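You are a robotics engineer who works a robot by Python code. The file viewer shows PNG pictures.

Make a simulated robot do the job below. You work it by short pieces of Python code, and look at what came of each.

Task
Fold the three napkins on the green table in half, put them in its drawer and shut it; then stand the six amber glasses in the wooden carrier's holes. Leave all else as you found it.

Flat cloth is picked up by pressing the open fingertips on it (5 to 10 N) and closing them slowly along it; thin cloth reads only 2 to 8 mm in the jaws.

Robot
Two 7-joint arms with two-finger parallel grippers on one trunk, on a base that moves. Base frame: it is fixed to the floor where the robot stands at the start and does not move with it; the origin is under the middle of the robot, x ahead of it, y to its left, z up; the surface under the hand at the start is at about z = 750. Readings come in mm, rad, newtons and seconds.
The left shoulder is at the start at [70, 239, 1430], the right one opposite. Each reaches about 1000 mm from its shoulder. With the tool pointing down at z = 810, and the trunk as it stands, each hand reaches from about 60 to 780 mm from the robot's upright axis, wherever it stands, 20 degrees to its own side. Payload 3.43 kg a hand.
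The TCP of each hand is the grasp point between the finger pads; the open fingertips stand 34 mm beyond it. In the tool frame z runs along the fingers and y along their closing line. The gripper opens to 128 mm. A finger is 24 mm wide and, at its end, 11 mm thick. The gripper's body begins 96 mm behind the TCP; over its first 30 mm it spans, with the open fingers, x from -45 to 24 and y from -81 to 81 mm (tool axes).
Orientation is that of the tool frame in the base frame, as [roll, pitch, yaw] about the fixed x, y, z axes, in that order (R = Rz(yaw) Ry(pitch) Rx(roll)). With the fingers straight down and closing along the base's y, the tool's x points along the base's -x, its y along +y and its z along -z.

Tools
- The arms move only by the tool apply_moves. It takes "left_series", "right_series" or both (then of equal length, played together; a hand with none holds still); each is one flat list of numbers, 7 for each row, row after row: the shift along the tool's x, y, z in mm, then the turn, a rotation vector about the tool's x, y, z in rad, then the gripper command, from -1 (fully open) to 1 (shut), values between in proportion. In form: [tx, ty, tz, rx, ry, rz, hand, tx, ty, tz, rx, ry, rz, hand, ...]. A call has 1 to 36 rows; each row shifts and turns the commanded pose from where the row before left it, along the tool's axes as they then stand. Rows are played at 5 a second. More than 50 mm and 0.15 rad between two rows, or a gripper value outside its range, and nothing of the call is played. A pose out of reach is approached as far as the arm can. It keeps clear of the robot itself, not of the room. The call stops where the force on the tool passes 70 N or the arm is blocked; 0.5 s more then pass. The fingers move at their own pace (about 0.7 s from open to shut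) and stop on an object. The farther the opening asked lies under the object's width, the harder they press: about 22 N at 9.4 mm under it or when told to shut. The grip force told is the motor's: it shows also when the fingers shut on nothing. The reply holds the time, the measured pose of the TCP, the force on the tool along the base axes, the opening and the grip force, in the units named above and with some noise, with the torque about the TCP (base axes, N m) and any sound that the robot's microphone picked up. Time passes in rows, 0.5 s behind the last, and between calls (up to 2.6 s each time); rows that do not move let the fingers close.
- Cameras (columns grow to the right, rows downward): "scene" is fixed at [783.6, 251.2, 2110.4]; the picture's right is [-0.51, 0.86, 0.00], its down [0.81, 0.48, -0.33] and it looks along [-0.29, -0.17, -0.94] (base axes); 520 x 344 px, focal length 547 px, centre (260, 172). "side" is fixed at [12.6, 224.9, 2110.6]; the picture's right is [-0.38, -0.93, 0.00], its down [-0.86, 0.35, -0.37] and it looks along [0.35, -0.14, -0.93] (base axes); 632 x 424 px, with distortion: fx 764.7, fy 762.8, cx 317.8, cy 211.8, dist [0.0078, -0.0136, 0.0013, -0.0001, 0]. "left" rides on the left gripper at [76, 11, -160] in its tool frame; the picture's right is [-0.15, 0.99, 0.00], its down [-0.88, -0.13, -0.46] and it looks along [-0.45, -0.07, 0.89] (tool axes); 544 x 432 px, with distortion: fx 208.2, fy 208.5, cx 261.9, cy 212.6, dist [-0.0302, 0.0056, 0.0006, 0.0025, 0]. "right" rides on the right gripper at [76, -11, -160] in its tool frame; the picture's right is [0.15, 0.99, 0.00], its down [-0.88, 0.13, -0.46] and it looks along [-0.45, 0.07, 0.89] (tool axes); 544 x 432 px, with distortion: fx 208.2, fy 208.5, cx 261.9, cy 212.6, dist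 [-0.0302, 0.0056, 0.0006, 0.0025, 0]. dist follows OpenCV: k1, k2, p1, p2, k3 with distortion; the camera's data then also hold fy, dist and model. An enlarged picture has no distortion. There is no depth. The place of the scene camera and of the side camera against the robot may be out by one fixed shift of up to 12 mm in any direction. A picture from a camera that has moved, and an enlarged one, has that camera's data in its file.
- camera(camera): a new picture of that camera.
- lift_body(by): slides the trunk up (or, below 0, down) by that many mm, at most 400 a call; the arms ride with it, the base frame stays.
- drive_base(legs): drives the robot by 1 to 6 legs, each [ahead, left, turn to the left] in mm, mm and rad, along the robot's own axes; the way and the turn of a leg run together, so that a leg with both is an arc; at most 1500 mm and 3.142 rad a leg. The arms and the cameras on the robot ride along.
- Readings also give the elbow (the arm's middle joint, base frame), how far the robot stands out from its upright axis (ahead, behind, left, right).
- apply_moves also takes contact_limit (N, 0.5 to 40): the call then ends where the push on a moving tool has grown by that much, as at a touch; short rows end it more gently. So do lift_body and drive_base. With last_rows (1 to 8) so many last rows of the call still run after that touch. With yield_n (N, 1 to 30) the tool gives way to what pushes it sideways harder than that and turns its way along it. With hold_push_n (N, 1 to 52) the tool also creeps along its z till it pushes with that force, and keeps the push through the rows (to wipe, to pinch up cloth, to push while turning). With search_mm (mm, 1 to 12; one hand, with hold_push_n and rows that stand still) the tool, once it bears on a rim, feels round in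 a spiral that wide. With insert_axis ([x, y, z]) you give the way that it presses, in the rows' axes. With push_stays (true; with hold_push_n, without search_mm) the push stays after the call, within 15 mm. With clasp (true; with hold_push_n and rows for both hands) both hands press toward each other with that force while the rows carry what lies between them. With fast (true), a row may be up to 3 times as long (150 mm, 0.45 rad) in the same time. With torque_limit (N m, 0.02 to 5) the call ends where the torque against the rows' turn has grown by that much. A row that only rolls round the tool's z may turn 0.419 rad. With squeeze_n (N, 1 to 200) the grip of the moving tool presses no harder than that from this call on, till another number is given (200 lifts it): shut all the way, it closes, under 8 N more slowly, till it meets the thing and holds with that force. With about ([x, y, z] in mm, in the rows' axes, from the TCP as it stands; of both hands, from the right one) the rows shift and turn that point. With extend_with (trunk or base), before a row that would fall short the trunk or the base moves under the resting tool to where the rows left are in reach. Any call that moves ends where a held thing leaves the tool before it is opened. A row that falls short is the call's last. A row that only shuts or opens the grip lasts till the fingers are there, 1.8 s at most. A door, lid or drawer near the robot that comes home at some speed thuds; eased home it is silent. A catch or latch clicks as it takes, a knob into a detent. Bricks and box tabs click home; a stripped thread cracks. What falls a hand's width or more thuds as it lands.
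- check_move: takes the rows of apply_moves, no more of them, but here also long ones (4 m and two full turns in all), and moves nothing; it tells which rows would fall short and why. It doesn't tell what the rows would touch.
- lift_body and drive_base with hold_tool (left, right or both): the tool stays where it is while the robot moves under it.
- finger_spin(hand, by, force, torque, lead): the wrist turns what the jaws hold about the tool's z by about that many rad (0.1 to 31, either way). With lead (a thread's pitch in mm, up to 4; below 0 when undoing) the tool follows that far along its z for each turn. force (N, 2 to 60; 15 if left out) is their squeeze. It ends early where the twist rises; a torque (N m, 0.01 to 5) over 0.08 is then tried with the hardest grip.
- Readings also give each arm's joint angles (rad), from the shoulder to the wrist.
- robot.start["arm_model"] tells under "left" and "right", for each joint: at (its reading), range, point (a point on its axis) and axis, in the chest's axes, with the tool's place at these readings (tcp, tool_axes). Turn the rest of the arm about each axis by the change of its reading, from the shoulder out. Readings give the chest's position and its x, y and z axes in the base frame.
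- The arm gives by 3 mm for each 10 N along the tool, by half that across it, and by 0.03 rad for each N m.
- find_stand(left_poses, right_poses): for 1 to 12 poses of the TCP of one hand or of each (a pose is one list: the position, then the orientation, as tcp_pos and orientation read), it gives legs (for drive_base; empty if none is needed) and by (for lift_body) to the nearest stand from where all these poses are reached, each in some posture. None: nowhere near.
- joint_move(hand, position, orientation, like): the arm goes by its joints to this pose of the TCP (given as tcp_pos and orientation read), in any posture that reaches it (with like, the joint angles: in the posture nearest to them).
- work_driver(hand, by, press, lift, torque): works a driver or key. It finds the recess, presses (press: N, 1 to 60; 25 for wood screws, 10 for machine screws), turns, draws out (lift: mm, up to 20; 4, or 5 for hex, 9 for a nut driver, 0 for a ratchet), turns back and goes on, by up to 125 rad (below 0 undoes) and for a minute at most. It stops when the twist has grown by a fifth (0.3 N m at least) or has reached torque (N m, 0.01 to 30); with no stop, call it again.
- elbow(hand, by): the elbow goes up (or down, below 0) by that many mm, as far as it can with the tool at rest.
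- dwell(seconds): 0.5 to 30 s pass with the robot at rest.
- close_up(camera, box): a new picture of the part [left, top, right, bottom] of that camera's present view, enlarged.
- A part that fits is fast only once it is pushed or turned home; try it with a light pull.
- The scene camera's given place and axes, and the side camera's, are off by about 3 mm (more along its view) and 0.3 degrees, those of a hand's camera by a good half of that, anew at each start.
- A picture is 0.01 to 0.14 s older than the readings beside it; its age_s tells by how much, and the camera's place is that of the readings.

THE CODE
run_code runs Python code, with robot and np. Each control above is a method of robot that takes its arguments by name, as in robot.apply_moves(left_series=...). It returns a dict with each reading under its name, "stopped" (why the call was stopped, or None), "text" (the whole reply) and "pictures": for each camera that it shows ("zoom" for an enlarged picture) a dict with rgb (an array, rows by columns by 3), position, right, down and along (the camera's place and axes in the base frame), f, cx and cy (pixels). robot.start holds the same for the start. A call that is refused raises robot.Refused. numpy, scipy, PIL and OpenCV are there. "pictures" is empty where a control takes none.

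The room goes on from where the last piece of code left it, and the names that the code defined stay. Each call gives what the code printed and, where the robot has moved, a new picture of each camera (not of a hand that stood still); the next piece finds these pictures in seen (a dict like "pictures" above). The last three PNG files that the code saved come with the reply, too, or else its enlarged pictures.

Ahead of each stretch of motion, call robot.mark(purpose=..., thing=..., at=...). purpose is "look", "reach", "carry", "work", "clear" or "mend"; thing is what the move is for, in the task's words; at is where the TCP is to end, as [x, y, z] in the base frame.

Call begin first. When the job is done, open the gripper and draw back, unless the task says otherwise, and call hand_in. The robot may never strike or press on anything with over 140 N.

Request:
begin()

```text
The code runs in /workdir/runs/start0.
time_s: 0.0
left_tcp_pos: [526.6, 232.5, 1016.9]
left_orientation: [-3.141, 0.0, -3.14]
left_wrist_force: [0.0, 0.0, 0.0]
left_wrist_torque: [0.0, 0.0, 0.0]
left_opening: 128.1
left_grasp_force: 0.0
left_joint angles: [0.878, 0.757, -1.122, 1.967, 1.096, -1.691, 1.068]
left_elbow: [334.0, 512.0, 1229.0]
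right_tcp_pos: [497.0, -160.6, 1006.3]
right_orientation: [-3.141, -0.002, 3.14]
right_wrist_force: [0.0, 0.0, 0.0]
right_wrist_torque: [0.0, 0.0, 0.0]
right_opening: 128.1
right_grasp_force: 0.1
right_joint angles: [1.183, 0.675, -1.604, 2.023, -1.969, 1.457, -1.765]
right_elbow: [398.0, -482.0, 1295.0]
trunk travel left (down, up): [-910.0, 30.0]
robot x, y, heading: [0.5, -0.3, 0.001]
stands out: [580.0, 300.0, 590.0, 550.0]
chest position: [5.6, 0.3, 1429.4]
chest axes: [[1.0, 0.0, -0.0039], [0.0, 1.0, -0.0002], [0.0039, 0.0002, 1.0]]
at 0 s; pictures: scene, right, left, side
```

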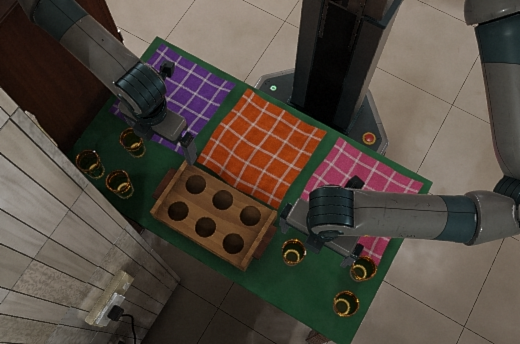

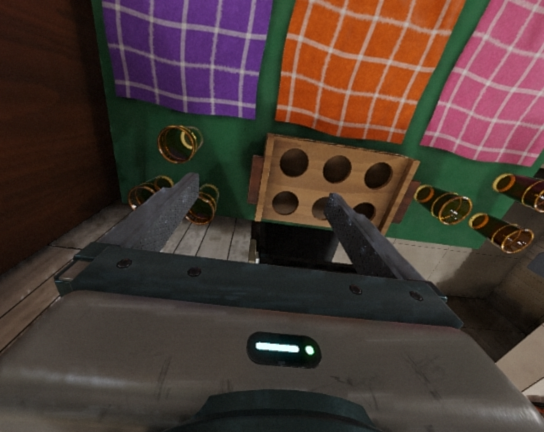

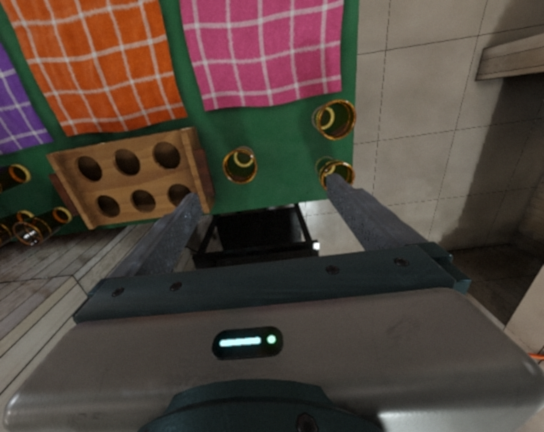

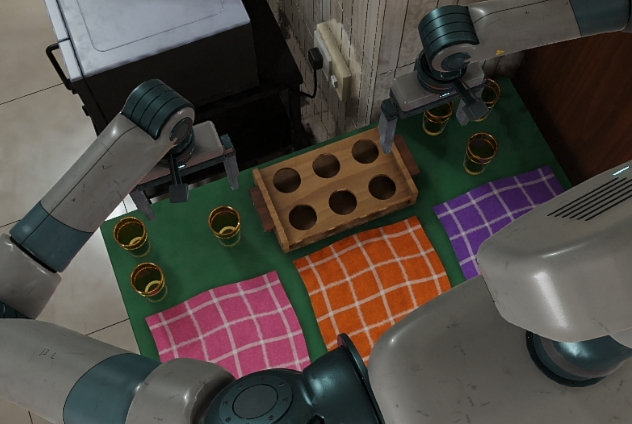

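```python
import numpy as np, cv2
from PIL import Image
s=robot.start
print(s.keys())
for k,v in s['pictures'].items():
    print(k,{a:(b if a!='rgb' else b.shape) for a,b in v.items()})
print(s['arm_model'])
print(s['text'])
for k in ['scene','side']:
    im=Image.fromarray(s['pictures'][k]['rgb']); im=im.resize((im.width*3,im.height*3),Image.LANCZOS); im.save(f'{k}_0.png')
```

```text
dict_keys(['stopped', 'text', 'time_s', 'left_tcp_pos', 'left_orientation', 'left_wrist_force', 'left_wrist_torque', 'left_opening', 'left_grasp_force', 'left_joint angles', 'left_elbow', 'right_tcp_pos', 'right_orientation', 'right_wrist_force', 'right_wrist_torque', 'right_opening', 'right_grasp_force', 'right_joint angles', 'right_elbow', 'trunk travel left (down, up)', 'robot x, y, heading', 'stands out', 'chest position', 'chest axes', 'pictures', 'arm_model'])
scene {'position': array([ 783.6,  251.2, 2110.4]), 'right': array([-0.5123,  0.8588,  0.    ]), 'down': array([ 0.8101,  0.4833, -0.332 ]), 'along': array([-0.2851, -0.1701, -0.9433]), 'f': 546.9, 'cx': 260.0, 'cy': 172.0, 'age_s': 0.048, 'rgb': (344, 520, 3)}
right {'position': array([ 422.1, -171.9, 1167.5]), 'right': array([-1.474e-01,  9.891e-01,  3.000e-04]), 'down': array([0.8815, 0.1312, 0.4537]), 'along': array([ 0.4487,  0.0671, -0.8912]), 'f': 208.2, 'cx': 261.9, 'cy': 212.6, 'fy': 208.5, 'dist': array([-0.0302,  0.0056,  0.0006,  0.0025,  0.    ]), 'model': 'radial', 'age_s': 0.027, 'rgb': (432, 544, 3)}
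left {'position': array([ 451.6,  242.9, 1177.3]), 'right': array([ 1.436e-01,  9.897e-01, -4.000e-04]), 'down': array([ 0.8816, -0.1278,  0.4545]), 'along': array([ 0.4497, -0.0657, -0.8907]), 'f': 208.2, 'cx': 261.9, 'cy': 212.6, 'fy': 208.5, 'dist': array([-0.0302,  0.0056,  0.0006,  0.0025,  0.    ]), 'model': 'radial', 'age_s': 0.042, 'rgb': (432, 544, 3)}
side {'position': array([  12.6,  224.9, 2110.6]), 'right': array([-0.3761, -0.9266,  0.    ]), 'down': array([-0.859 ,  0.3487, -0.3747]), 'along': array([ 0.3472, -0.141 , -0.9271]), 'f': 764.7, 'cx': 317.8, 'cy': 211.8, 'fy': 762.8, 'dist': array([ 0.0078, -0.0136,  0.0013, -0.0001,  0.    ]), 'model': 'radial', 'age_s': 0.027, 'rgb': (424, 632, 3)}
{'left': {'at': [0.87877, 0.75765, -1.12294, 1.96699, 1.09537, -1.69105, 1.06762], 'range': [[-1.15192, 2.96706], [-0.40143, 2.56563], [-2.56563, 2.56563], [0.03491, 2.51327], [-2.86234, 2.86234], [-2.00713, 2.00713], [-3.00197, 3.00197]], 'point': [[64.4, 163.0, 0.7], [64.4, 239.1, 0.7], [136.5, 327.5, -58.6], [329.4, 512.2, -198.9], [407.3, 431.0, -200.2], [516.9, 232.0, -171.9], [517.3, 232.0, -226.9]], 'axis': [[0.0, -1.0, -0.0002], [0.6351, -0.0002, 0.7724], [-0.5611, -0.6873, 0.4613], [-0.3426, -0.3144, -0.8853], [-0.4785, 0.8693, -0.1235], [-0.8756, -0.483, -0.0066], [-0.0075, -0.0001, 1.0]], 'slides': [False, False, False, False, False, False, False], 'tcp': [518.7, 232.0, -407.9], 'tool_axes': [[-1.0, -0.0009, -0.0075], [-0.0009, 1.0, 0.0001], [0.0075, 0.0001, -1.0]]}, 'right': {'at': [1.18351, 0.67509, -1.60466, 2.02249, -1.96803, 1.45822, -1.7654], 'range': [[-1.15192, 2.96706], [-0.40143, 2.56563], [-2.56563, 2.56563], [0.03491, 2.51327], [-2.86234, 2.86234], [-2.00713, 2.00713], [-3.00197, 3.00197]], 'point': [[64.4, -163.6, 0.6], [64.4, -239.8, 0.6], [157.5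, -320.1, -37.0], [393.1, -482.0, -133.2], [443.3, -384.2, -157.5], [487.6, -161.1, -182.9], [488.0, -161.1, -237.9]], 'axis': [[0.0, -1.0, -0.0002], [-0.3741, 0.0002, -0.9274], [0.724, -0.6249, -0.2921], [0.3935, 0.0263, 0.9189], [0.1937, 0.9748, -0.1109], [-0.9809, 0.1942, -0.0064], [0.0066, 0.0003, -1.0]], 'slides': [False, False, False, False, False, False, False], 'tcp': [489.2, -161.1, -418.9], 'tool_axes': [[-1.0, 0.0009, -0.0066], [0.0009, 1.0, 0.0003], [0.0066, 0.0003, -1.0]]}}
time_s: 0.0
left_tcp_pos: [526.6, 232.5, 1016.9]
left_orientation: [-3.141, 0.0, -3.14]
left_wrist_force: [0.0, 0.0, 0.0]
left_wrist_torque: [0.0, 0.0, 0.0]
left_opening: 128.1
left_grasp_force: 0.0
left_joint angles: [0.878, 0.757, -1.122, 1.967, 1.096, -1.691, 1.068]
left_elbow: [334.0, 512.0, 1229.0]
right_tcp_pos: [497.0, -160.6, 1006.3]
right_orientation: [-3.141, -0.002, 3.14]
right_wrist_force: [0.0, 0.0, 0.0]
right_wrist_torque: [0.0, 0.0, 0.0]
right_opening: 128.1
right_grasp_force: 0.1
right_joint angles: [1.183, 0.675, -1.604, 2.023, -1.969, 1.457, -1.765]
right_elbow: [398.0, -482.0, 1295.0]
trunk travel left (down, up): [-910.0, 30.0]
robot x, y, heading: [0.5, -0.3, 0.001]
stands out: [580.0, 300.0, 590.0, 550.0]
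chest position: [5.6, 0.3, 1429.4]
chest axes: [[1.0, 0.0, -0.0039], [0.0, 1.0, -0.0002], [0.0039, 0.0002, 1.0]]
at 0 s; pictures: scene_0.png, side_0.png
```

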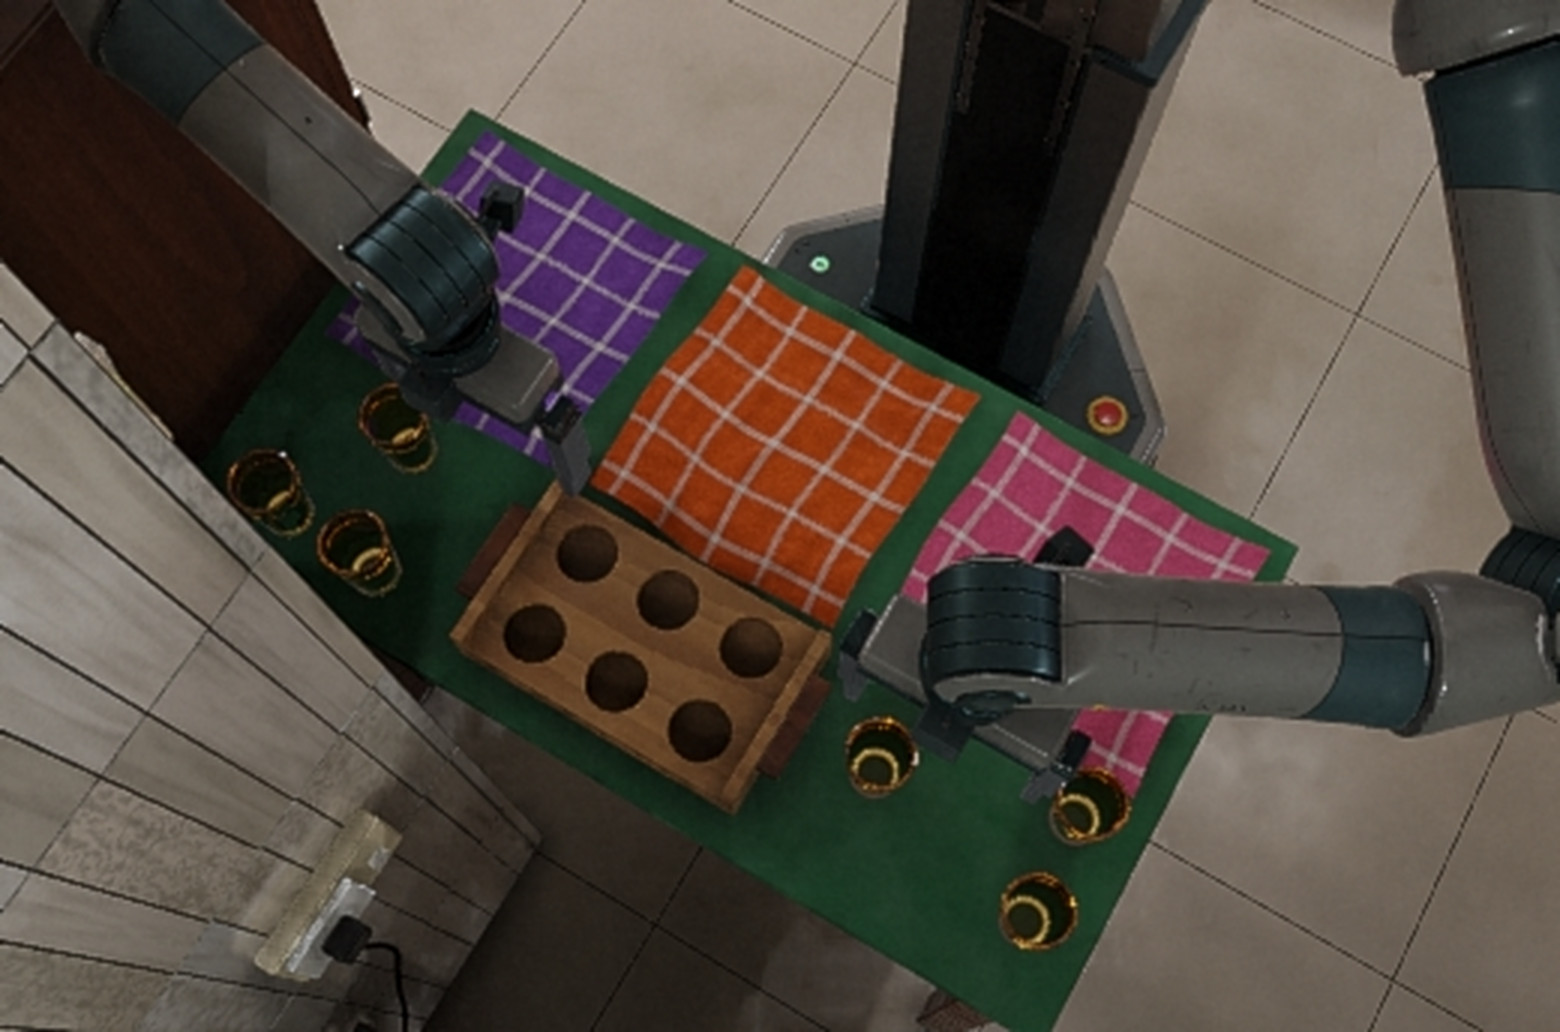

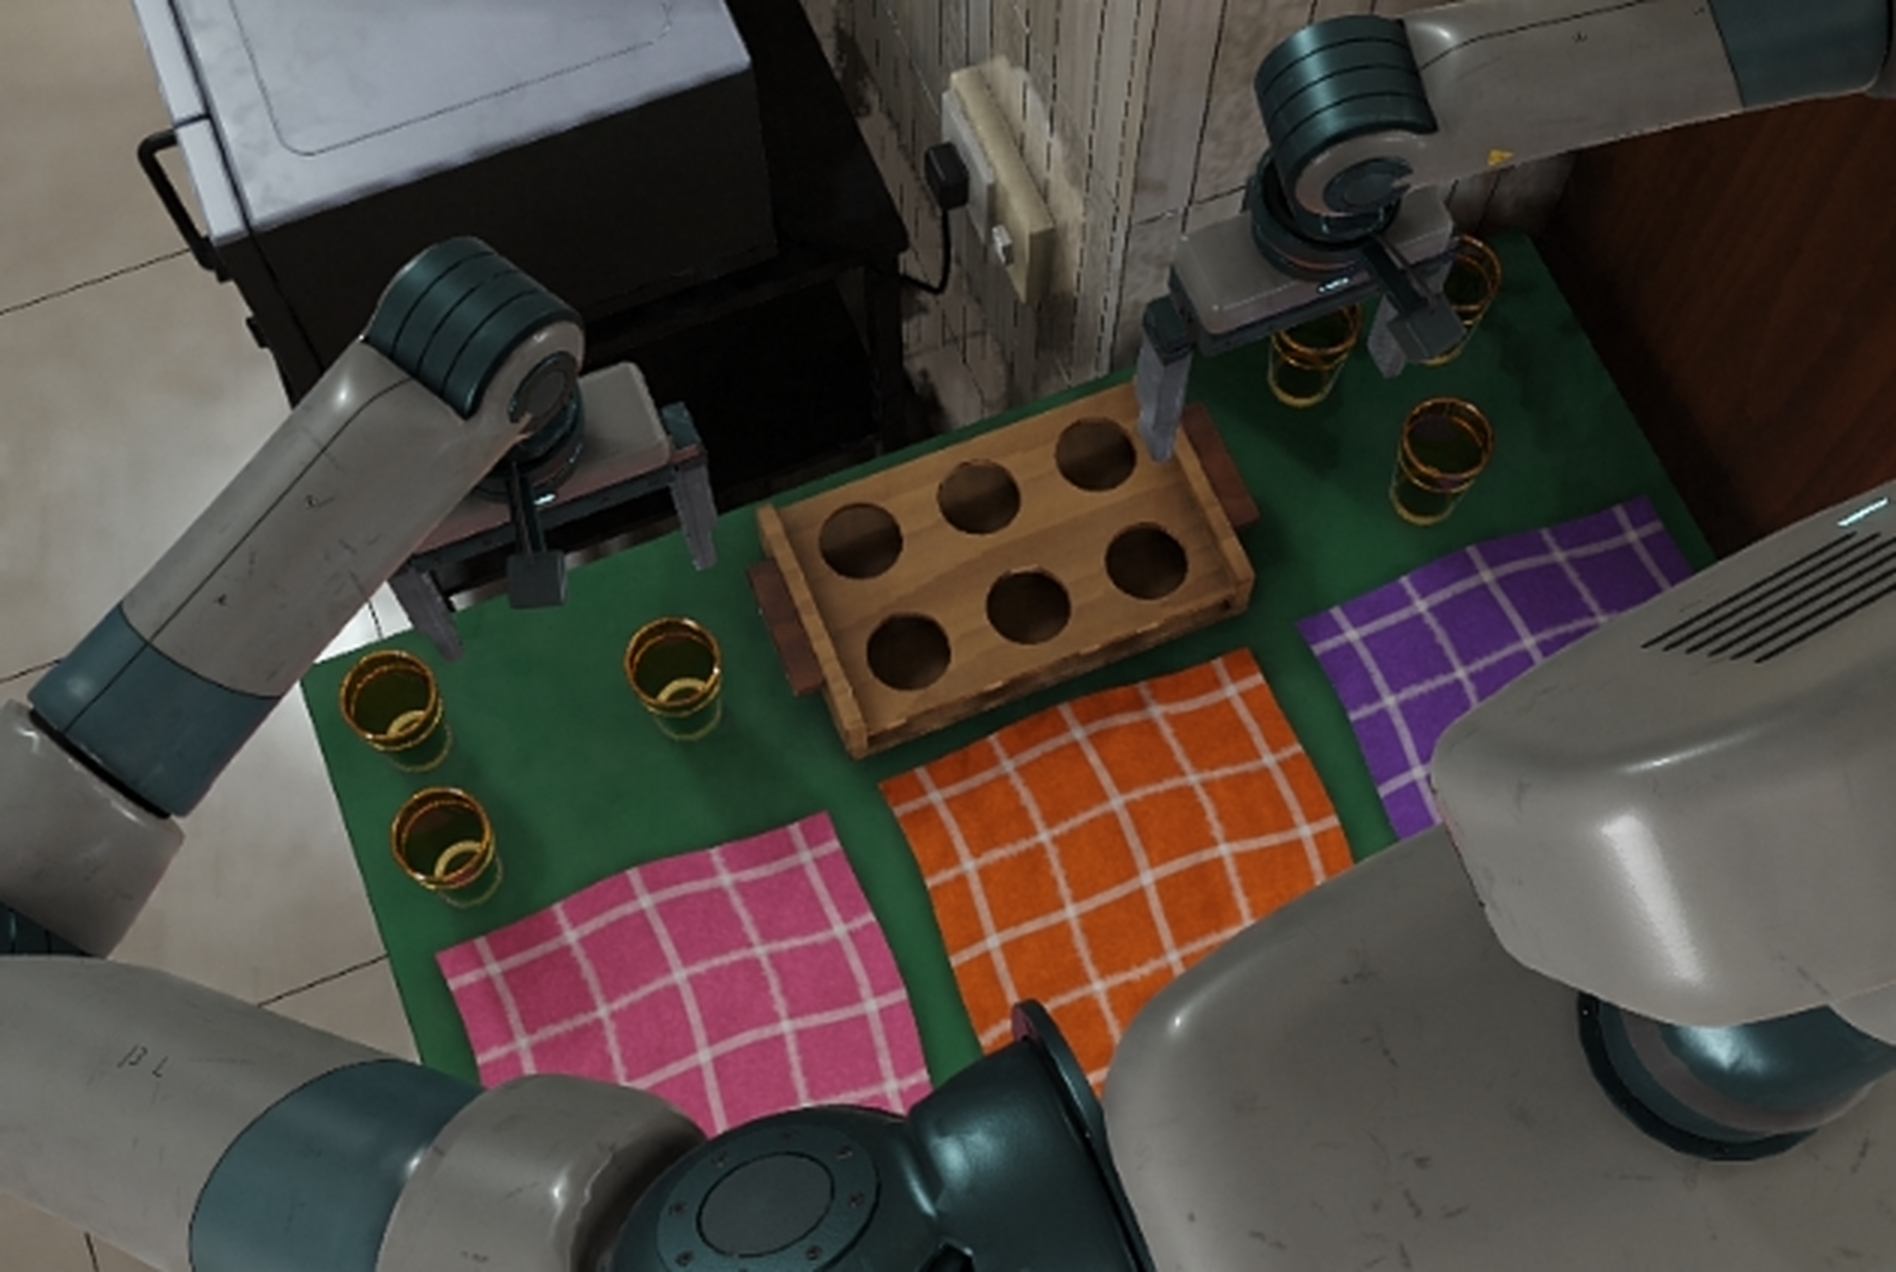

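```python
from scipy.spatial.transform import Rotation as Rot
def Kd(p):
    K=np.array([[p['f'],0,p['cx']],[0,p.get('fy',p['f']),p['cy']],[0,0,1.]])
    d=np.array(p['dist'],float) if p.get('dist') is not None else np.zeros(5)
    return K,d
def camR(p):
    R=np.array([p['right'],p['down'],p['along']],float)
    u,_,vt=np.linalg.svd(R); return u@vt
def ray(p,u,v):
    K,d=Kd(p)
    n=cv2.undistortPoints(np.array([[[u,v]]],float),K,d)[0,0]
    r=camR(p).T@np.array([n[0],n[1],1.]); return np.array(p['position'],float),r/np.linalg.norm(r)
def onz(p,u,v,z):
    o,r=ray(p,u,v); return o+r*(z-o[2])/r[2]
def proj(p,P):
    P=np.atleast_2d(np.array(P,float)); K,d=Kd(p)
    c=(P-np.array(p['position']))@camR(p).T
    return cv2.projectPoints(c,np.zeros(3),np.zeros(3),K,d)[0][:,0]
def tri(obs):
    A=np.zeros((3,3));b=np.zeros(3);rs=[]
    for p,u,v in obs:
        o,r=ray(p,u,v);M=np.eye(3)-np.outer(r,r);A+=M;b+=M@o;rs.append((o,M))
    X=np.linalg.solve(A,b)
    return X,[float(np.linalg.norm(M@(X-o))) for o,M in rs]
def ortho(p,z,x0,x1,y0,y1,s=1.0,grid=50):
    # picture: up = +x, left = +y
    xs=np.arange(x1,x0,-1/s);ys=np.arange(y1,y0,-1/s)
    X,Y=np.meshgrid(xs,ys,indexing='ij')
    P=np.stack([X.ravel(),Y.ravel(),np.full(X.size,z)],1)
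    K,d=Kd(p); c=(P-np.array(p['position']))@camR(p).T
    x=c[:,0]/c[:,2];y=c[:,1]/c[:,2];r2=x*x+y*y
    k1,k2,p1,p2,k3=d
    rad=1+k1*r2+k2*r2**2+k3*r2**3
    xd=x*rad+2*p1*x*y+p2*(r2+2*x*x);yd=y*rad+p1*(r2+2*y*y)+2*p2*x*y
    u=K[0,0]*xd+K[0,2];v=K[1,1]*yd+K[1,2]
    u[c[:,2]<=1]=-100
    im=cv2.remap(p['rgb'],u.reshape(X.shape).astype(np.float32),v.reshape(X.shape).astype(np.float32),cv2.INTER_CUBIC)
    im=np.ascontiguousarray(im)
    if grid:
        ov=im.copy()
        for gx in np.arange(np.ceil(x0/grid)*grid,x1,grid):
            r=int(round((x1-gx)*s));cv2.line(ov,(0,r),(im.shape[1],r),(255,255,255),1)
        for gy in np.arange(np.ceil(y0/grid)*grid,y1,grid):
            c_=int(round((y1-gy)*s));cv2.line(ov,(c_,0),(c_,im.shape[0]),(255,255,255),1)
        im=cv2.addWeighted(ov,0.25,im,0.75,0)
        for gx in np.arange(np.ceil(x0/grid)*grid,x1,grid):
            r=int(round((x1-gx)*s));cv2.putText(im,str(int(gx)),(2,r-2),0,0.4,(255,255,0),1)
        for gy in np.arange(np.ceil(y0/grid)*grid,y1,grid):
            c_=int(round((y1-gy)*s));cv2.putText(im,str(int(gy)),(c_+2,12),0,0.4,(0,255,255),1)
    return im
def save(im,n): Image.fromarray(im).save(n)
def gam(im,g=0.7): return (255*(im/255.)**g).astype(np.uint8)
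P0=s['pictures']
save(gam(ortho(P0['scene'],750,100,800,-600,600,1.4)),'o_scene.png')
save(gam(ortho(P0['side'],750,100,800,-600,600,1.4)),'o_side.png')
a=gam(ortho(P0['left'],750,100,800,-600,600,1.0));b=gam(ortho(P0['right'],750,100,800,-600,600,1.0))
save(np.vstack([a,b]),'o_hands.png')
```

```text
at 0 s; pictures: o_scene.png, o_side.png, o_hands.png
```

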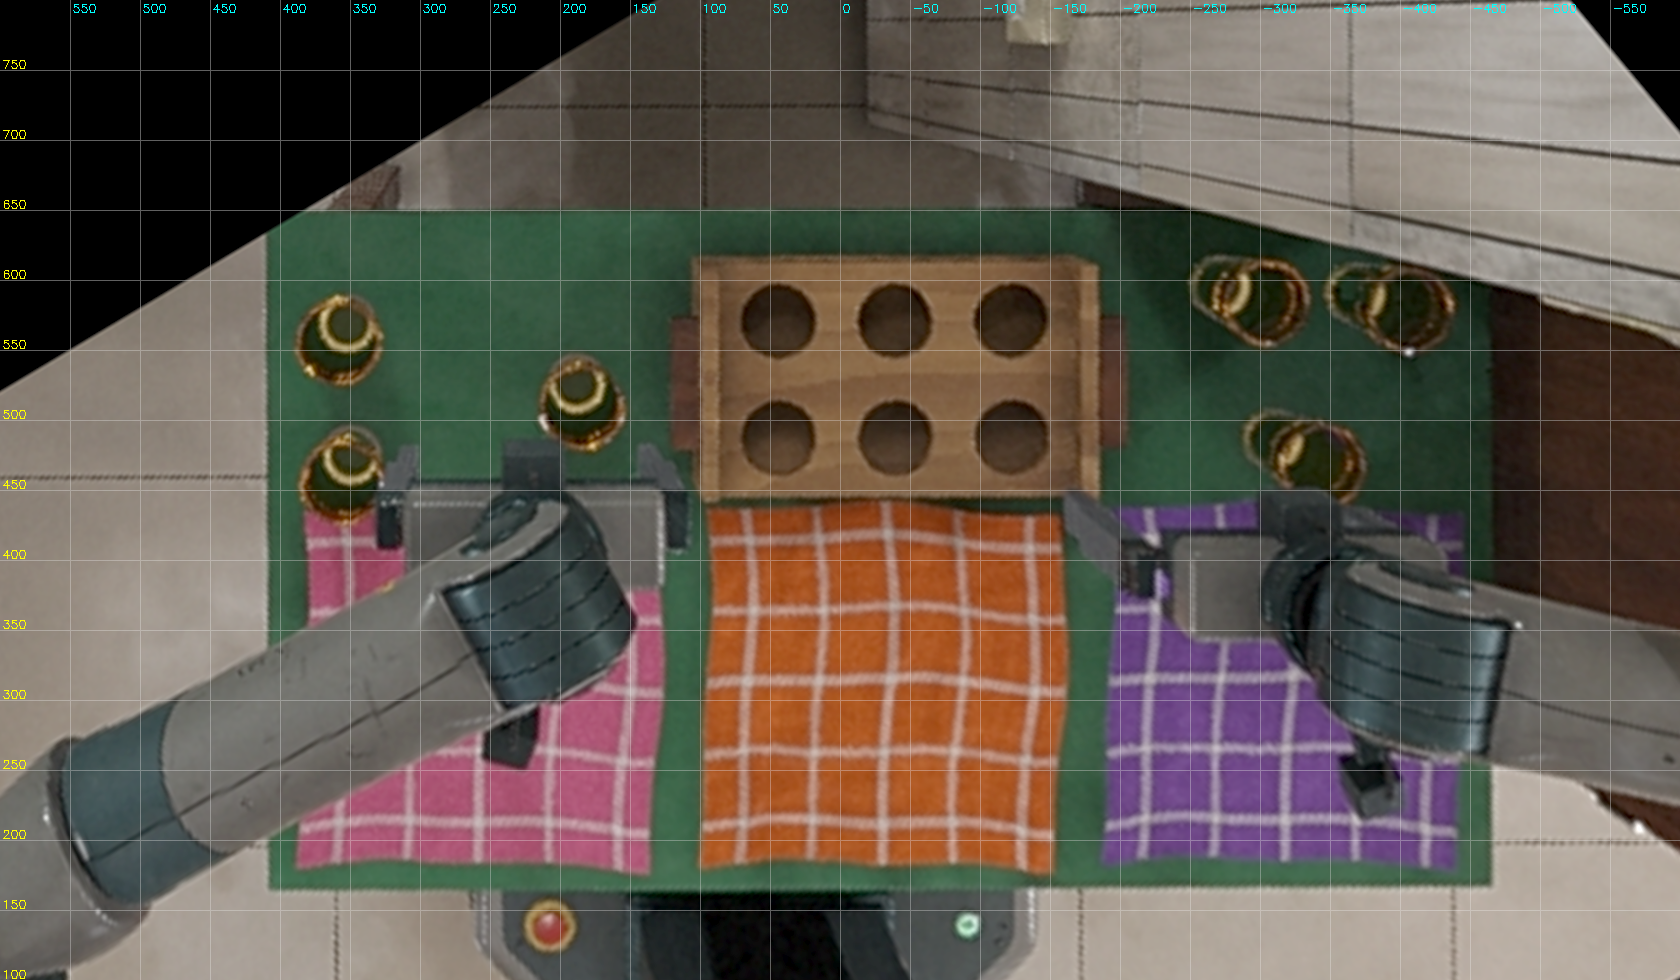

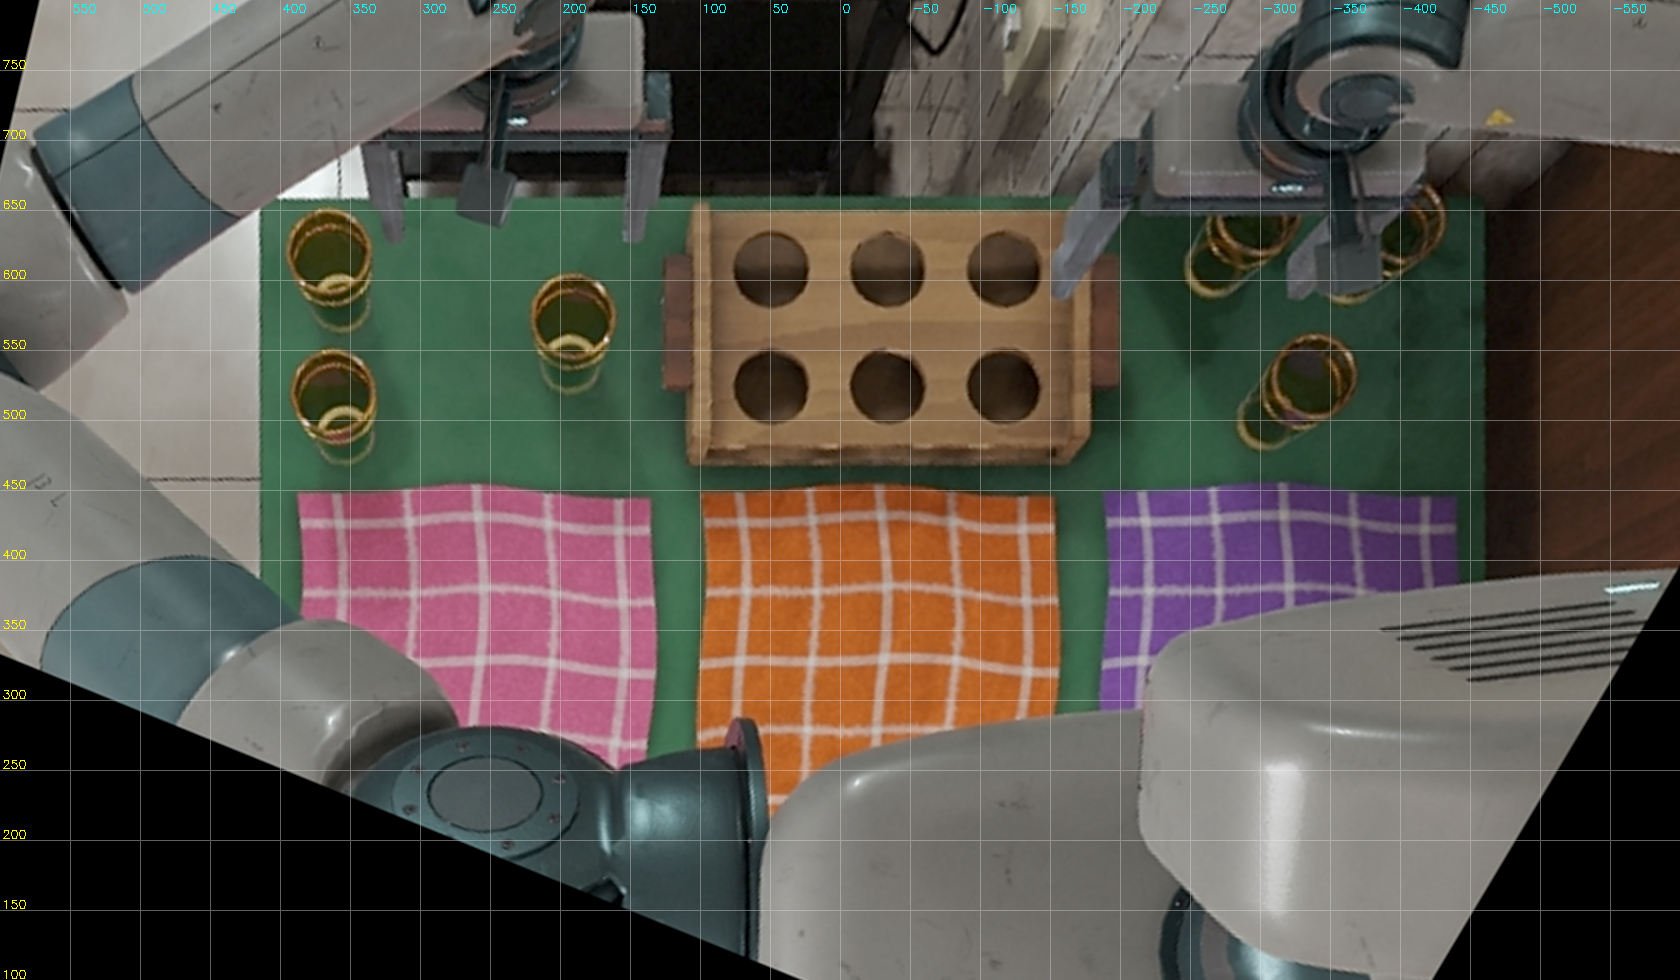

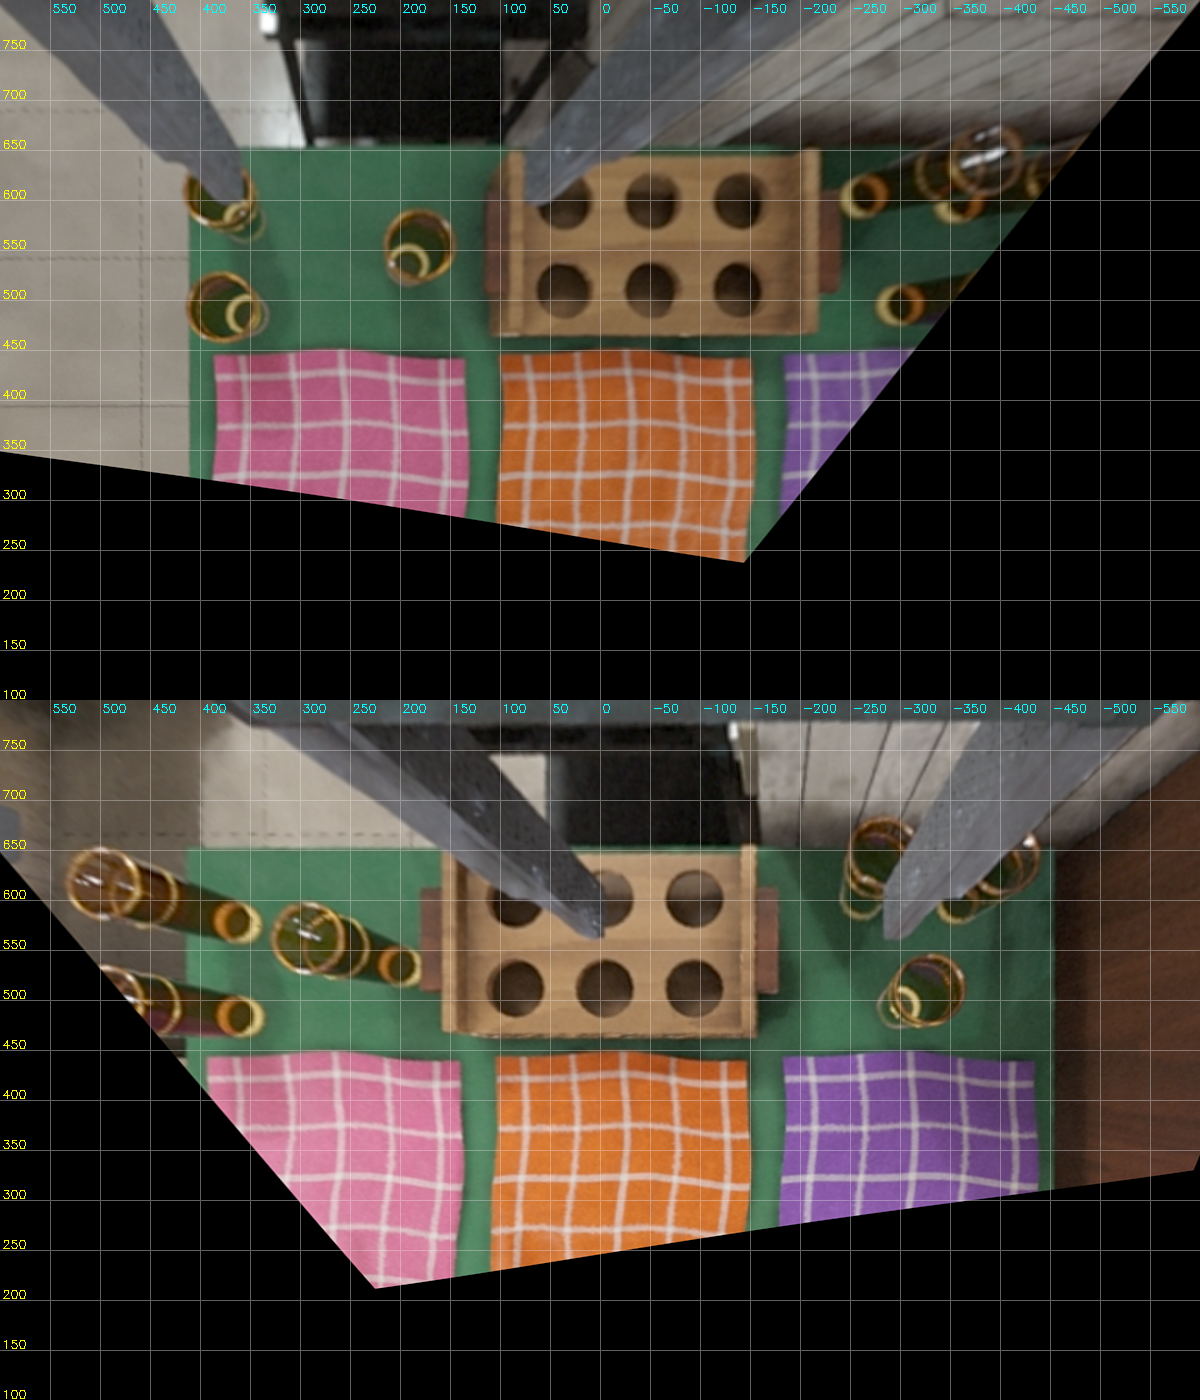

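```python
save(gam(ortho(P0['scene'],0,-1200,900,-1500,900,0.6,100)),'f_scene.png')
z1=robot.close_up(camera='scene',box=[0,0,200,180])
print({k:v for k,v in z1['pictures']['zoom'].items() if k!='rgb'}, z1['pictures']['zoom']['rgb'].shape)
save(gam(z1['pictures']['zoom']['rgb'],0.55),'z1.png')
im=np.hstack([gam(P0['right']['rgb'],0.55),gam(P0['left']['rgb'],0.55)])
save(cv2.resize(im,None,fx=1.8,fy=1.8,interpolation=cv2.INTER_CUBIC),'h.png')
```

```text
{'position': array([ 783.6,  251.2, 2110.4]), 'right': array([-0.5123,  0.8588,  0.    ]), 'down': array([ 0.8101,  0.4833, -0.332 ]), 'along': array([-0.2851, -0.1701, -0.9433]), 'f': 1045.1, 'cx': 496.9, 'cy': 328.7, 'age_s': 0.048} (344, 520, 3)
at 0 s; pictures: f_scene.png, z1.png, h.png
```

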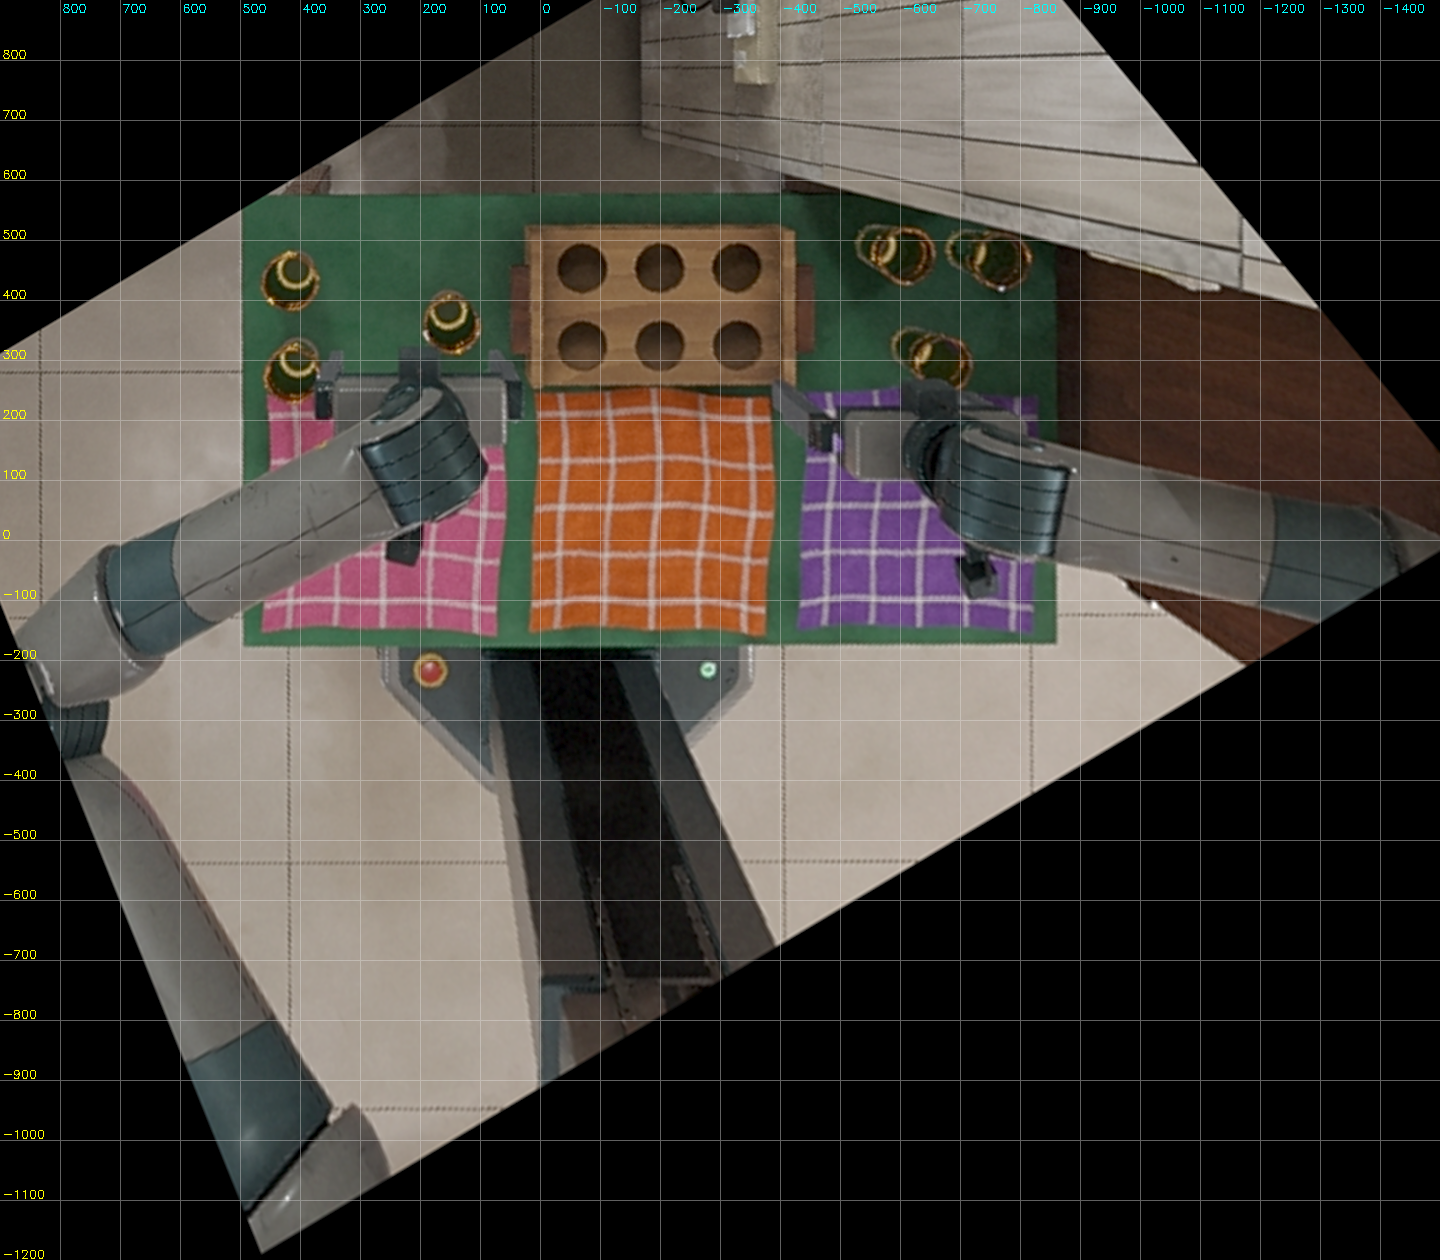

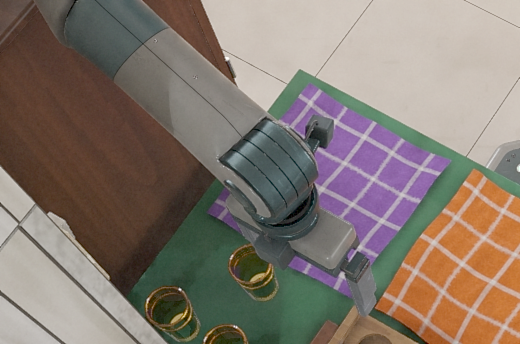

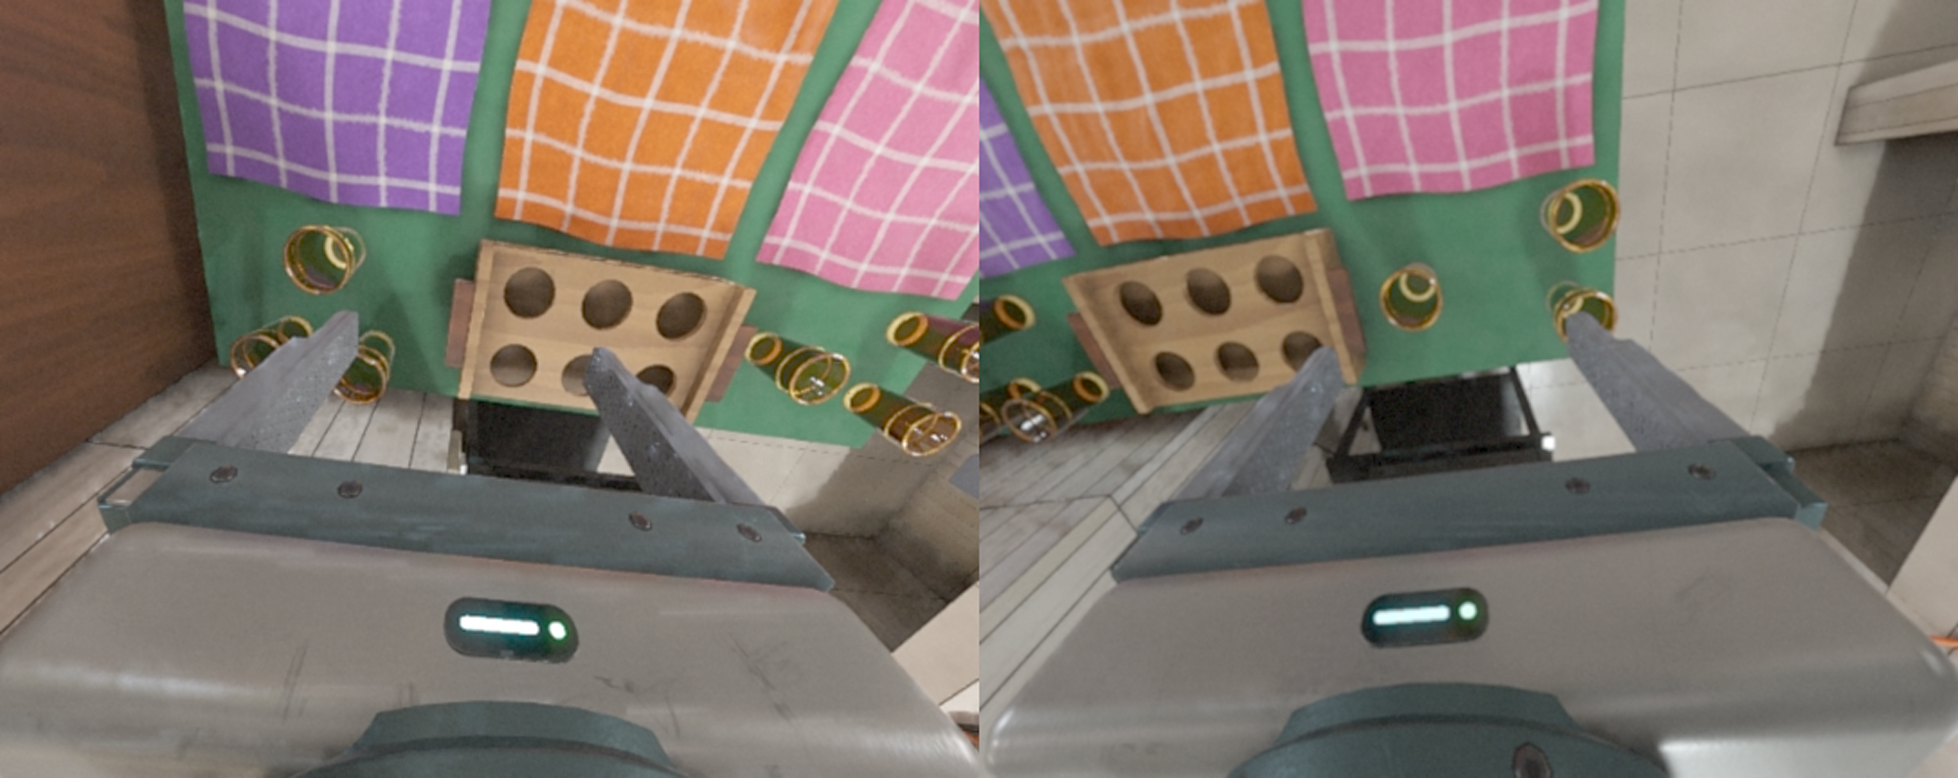

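```python
for u,v in [(0,497),(100,435),(200,370)]:
    o,r=ray(P0['right'],u/1.8,v/1.8); print('R',o,r,r[1]/r[0], [ (o+r*(xw-o[0])/r[0]).round() for xw in (660,673)])
for u,v in [(1575,160),(1540,215)]:
    o,r=ray(P0['side'],u/3,v/3); print('S',r[1]/r[0],[ (o+r*(xw-o[0])/r[0]).round() for xw in (660,673)])
zp=z1['pictures']['zoom']
for u,v in [(0,42),(30,8),(200,0),(225,55),(236,85)]:
    o,r=ray(zp,u,v); print('Z',u,v,[ (o+r*(yw-o[1])/r[1]).round() for yw in (-470,-490,-520)])
zs={}
for n,b in {'L':[70,160,270,320],'C':[235,110,435,270],'R':[400,50,560,190]}.items():
    zs['side'+n]=robot.close_up(camera='side',box=b)['pictures']['zoom']
for n,b in {'L':[265,225,395,325],'C':[140,155,290,280],'R':[60,115,170,210]}.items():
    zs['scene'+n]=robot.close_up(camera='scene',box=b)['pictures']['zoom']
for n in 'LCR':
    a=cv2.resize(gam(zs['side'+n]['rgb']),None,fx=1.5,fy=1.5,interpolation=cv2.INTER_CUBIC);b=cv2.resize(gam(zs['scene'+n]['rgb']),None,fx=1.5,fy=1.5,interpolation=cv2.INTER_CUBIC)
    H=max(a.shape[0],b.shape[0]);im=np.zeros((H,a.shape[1]+b.shape[1],3),np.uint8);im[:a.shape[0],:a.shape[1]]=a;im[:b.shape[0],a.shape[1]:]=b
    save(im,f'z{n}.png');print(a.shape,b.shape)
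```

```text
R [ 422.1 -171.9 1167.5] [ 0.54741232 -0.70958827 -0.44364878] -1.2962592302041358 [array([ 660., -480.,  975.]), array([ 673., -497.,  964.])]
R [ 422.1 -171.9 1167.5] [ 0.50437276 -0.64492739 -0.57417487] -1.2786721234459482 [array([ 660., -476.,  897.]), array([ 673., -493.,  882.])]
R [ 422.1 -171.9 1167.5] [ 0.42359297 -0.53751682 -0.72913968] -1.2689465152100592 [array([ 660., -474.,  758.]), array([ 673., -490.,  736.])]
S -1.0958092280704 [array([ 660., -485.,  814.]), array([ 673., -499.,  788.])]
S -1.0807371397560788 [array([ 660., -475.,  752.]), array([ 673., -489.,  725.])]
Z 0 42 [array([ 516., -470., 1246.]), array([ 509., -490., 1222.]), array([ 498., -520., 1186.])]
Z 30 8 [array([ 470., -470., 1246.]), array([ 462., -490., 1222.]), array([ 449., -520., 1186.])]
Z 200 0 [array([ 281., -470., 1042.]), array([ 267., -490., 1012.]), array([ 246., -520.,  968.])]
Z 225 55 [array([ 279., -470.,  923.]), array([ 265., -490.,  890.]), array([ 244., -520.,  841.])]
Z 236 85 [array([ 282., -470.,  854.]), array([ 268., -490.,  820.]), array([ 247., -520.,  767.])]
(632, 948, 3) (516, 780, 3)
(632, 948, 3) (516, 780, 3)
(632, 948, 3) (516, 780, 3)
at 0 s; pictures: zL.png, zC.png, zR.png
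```

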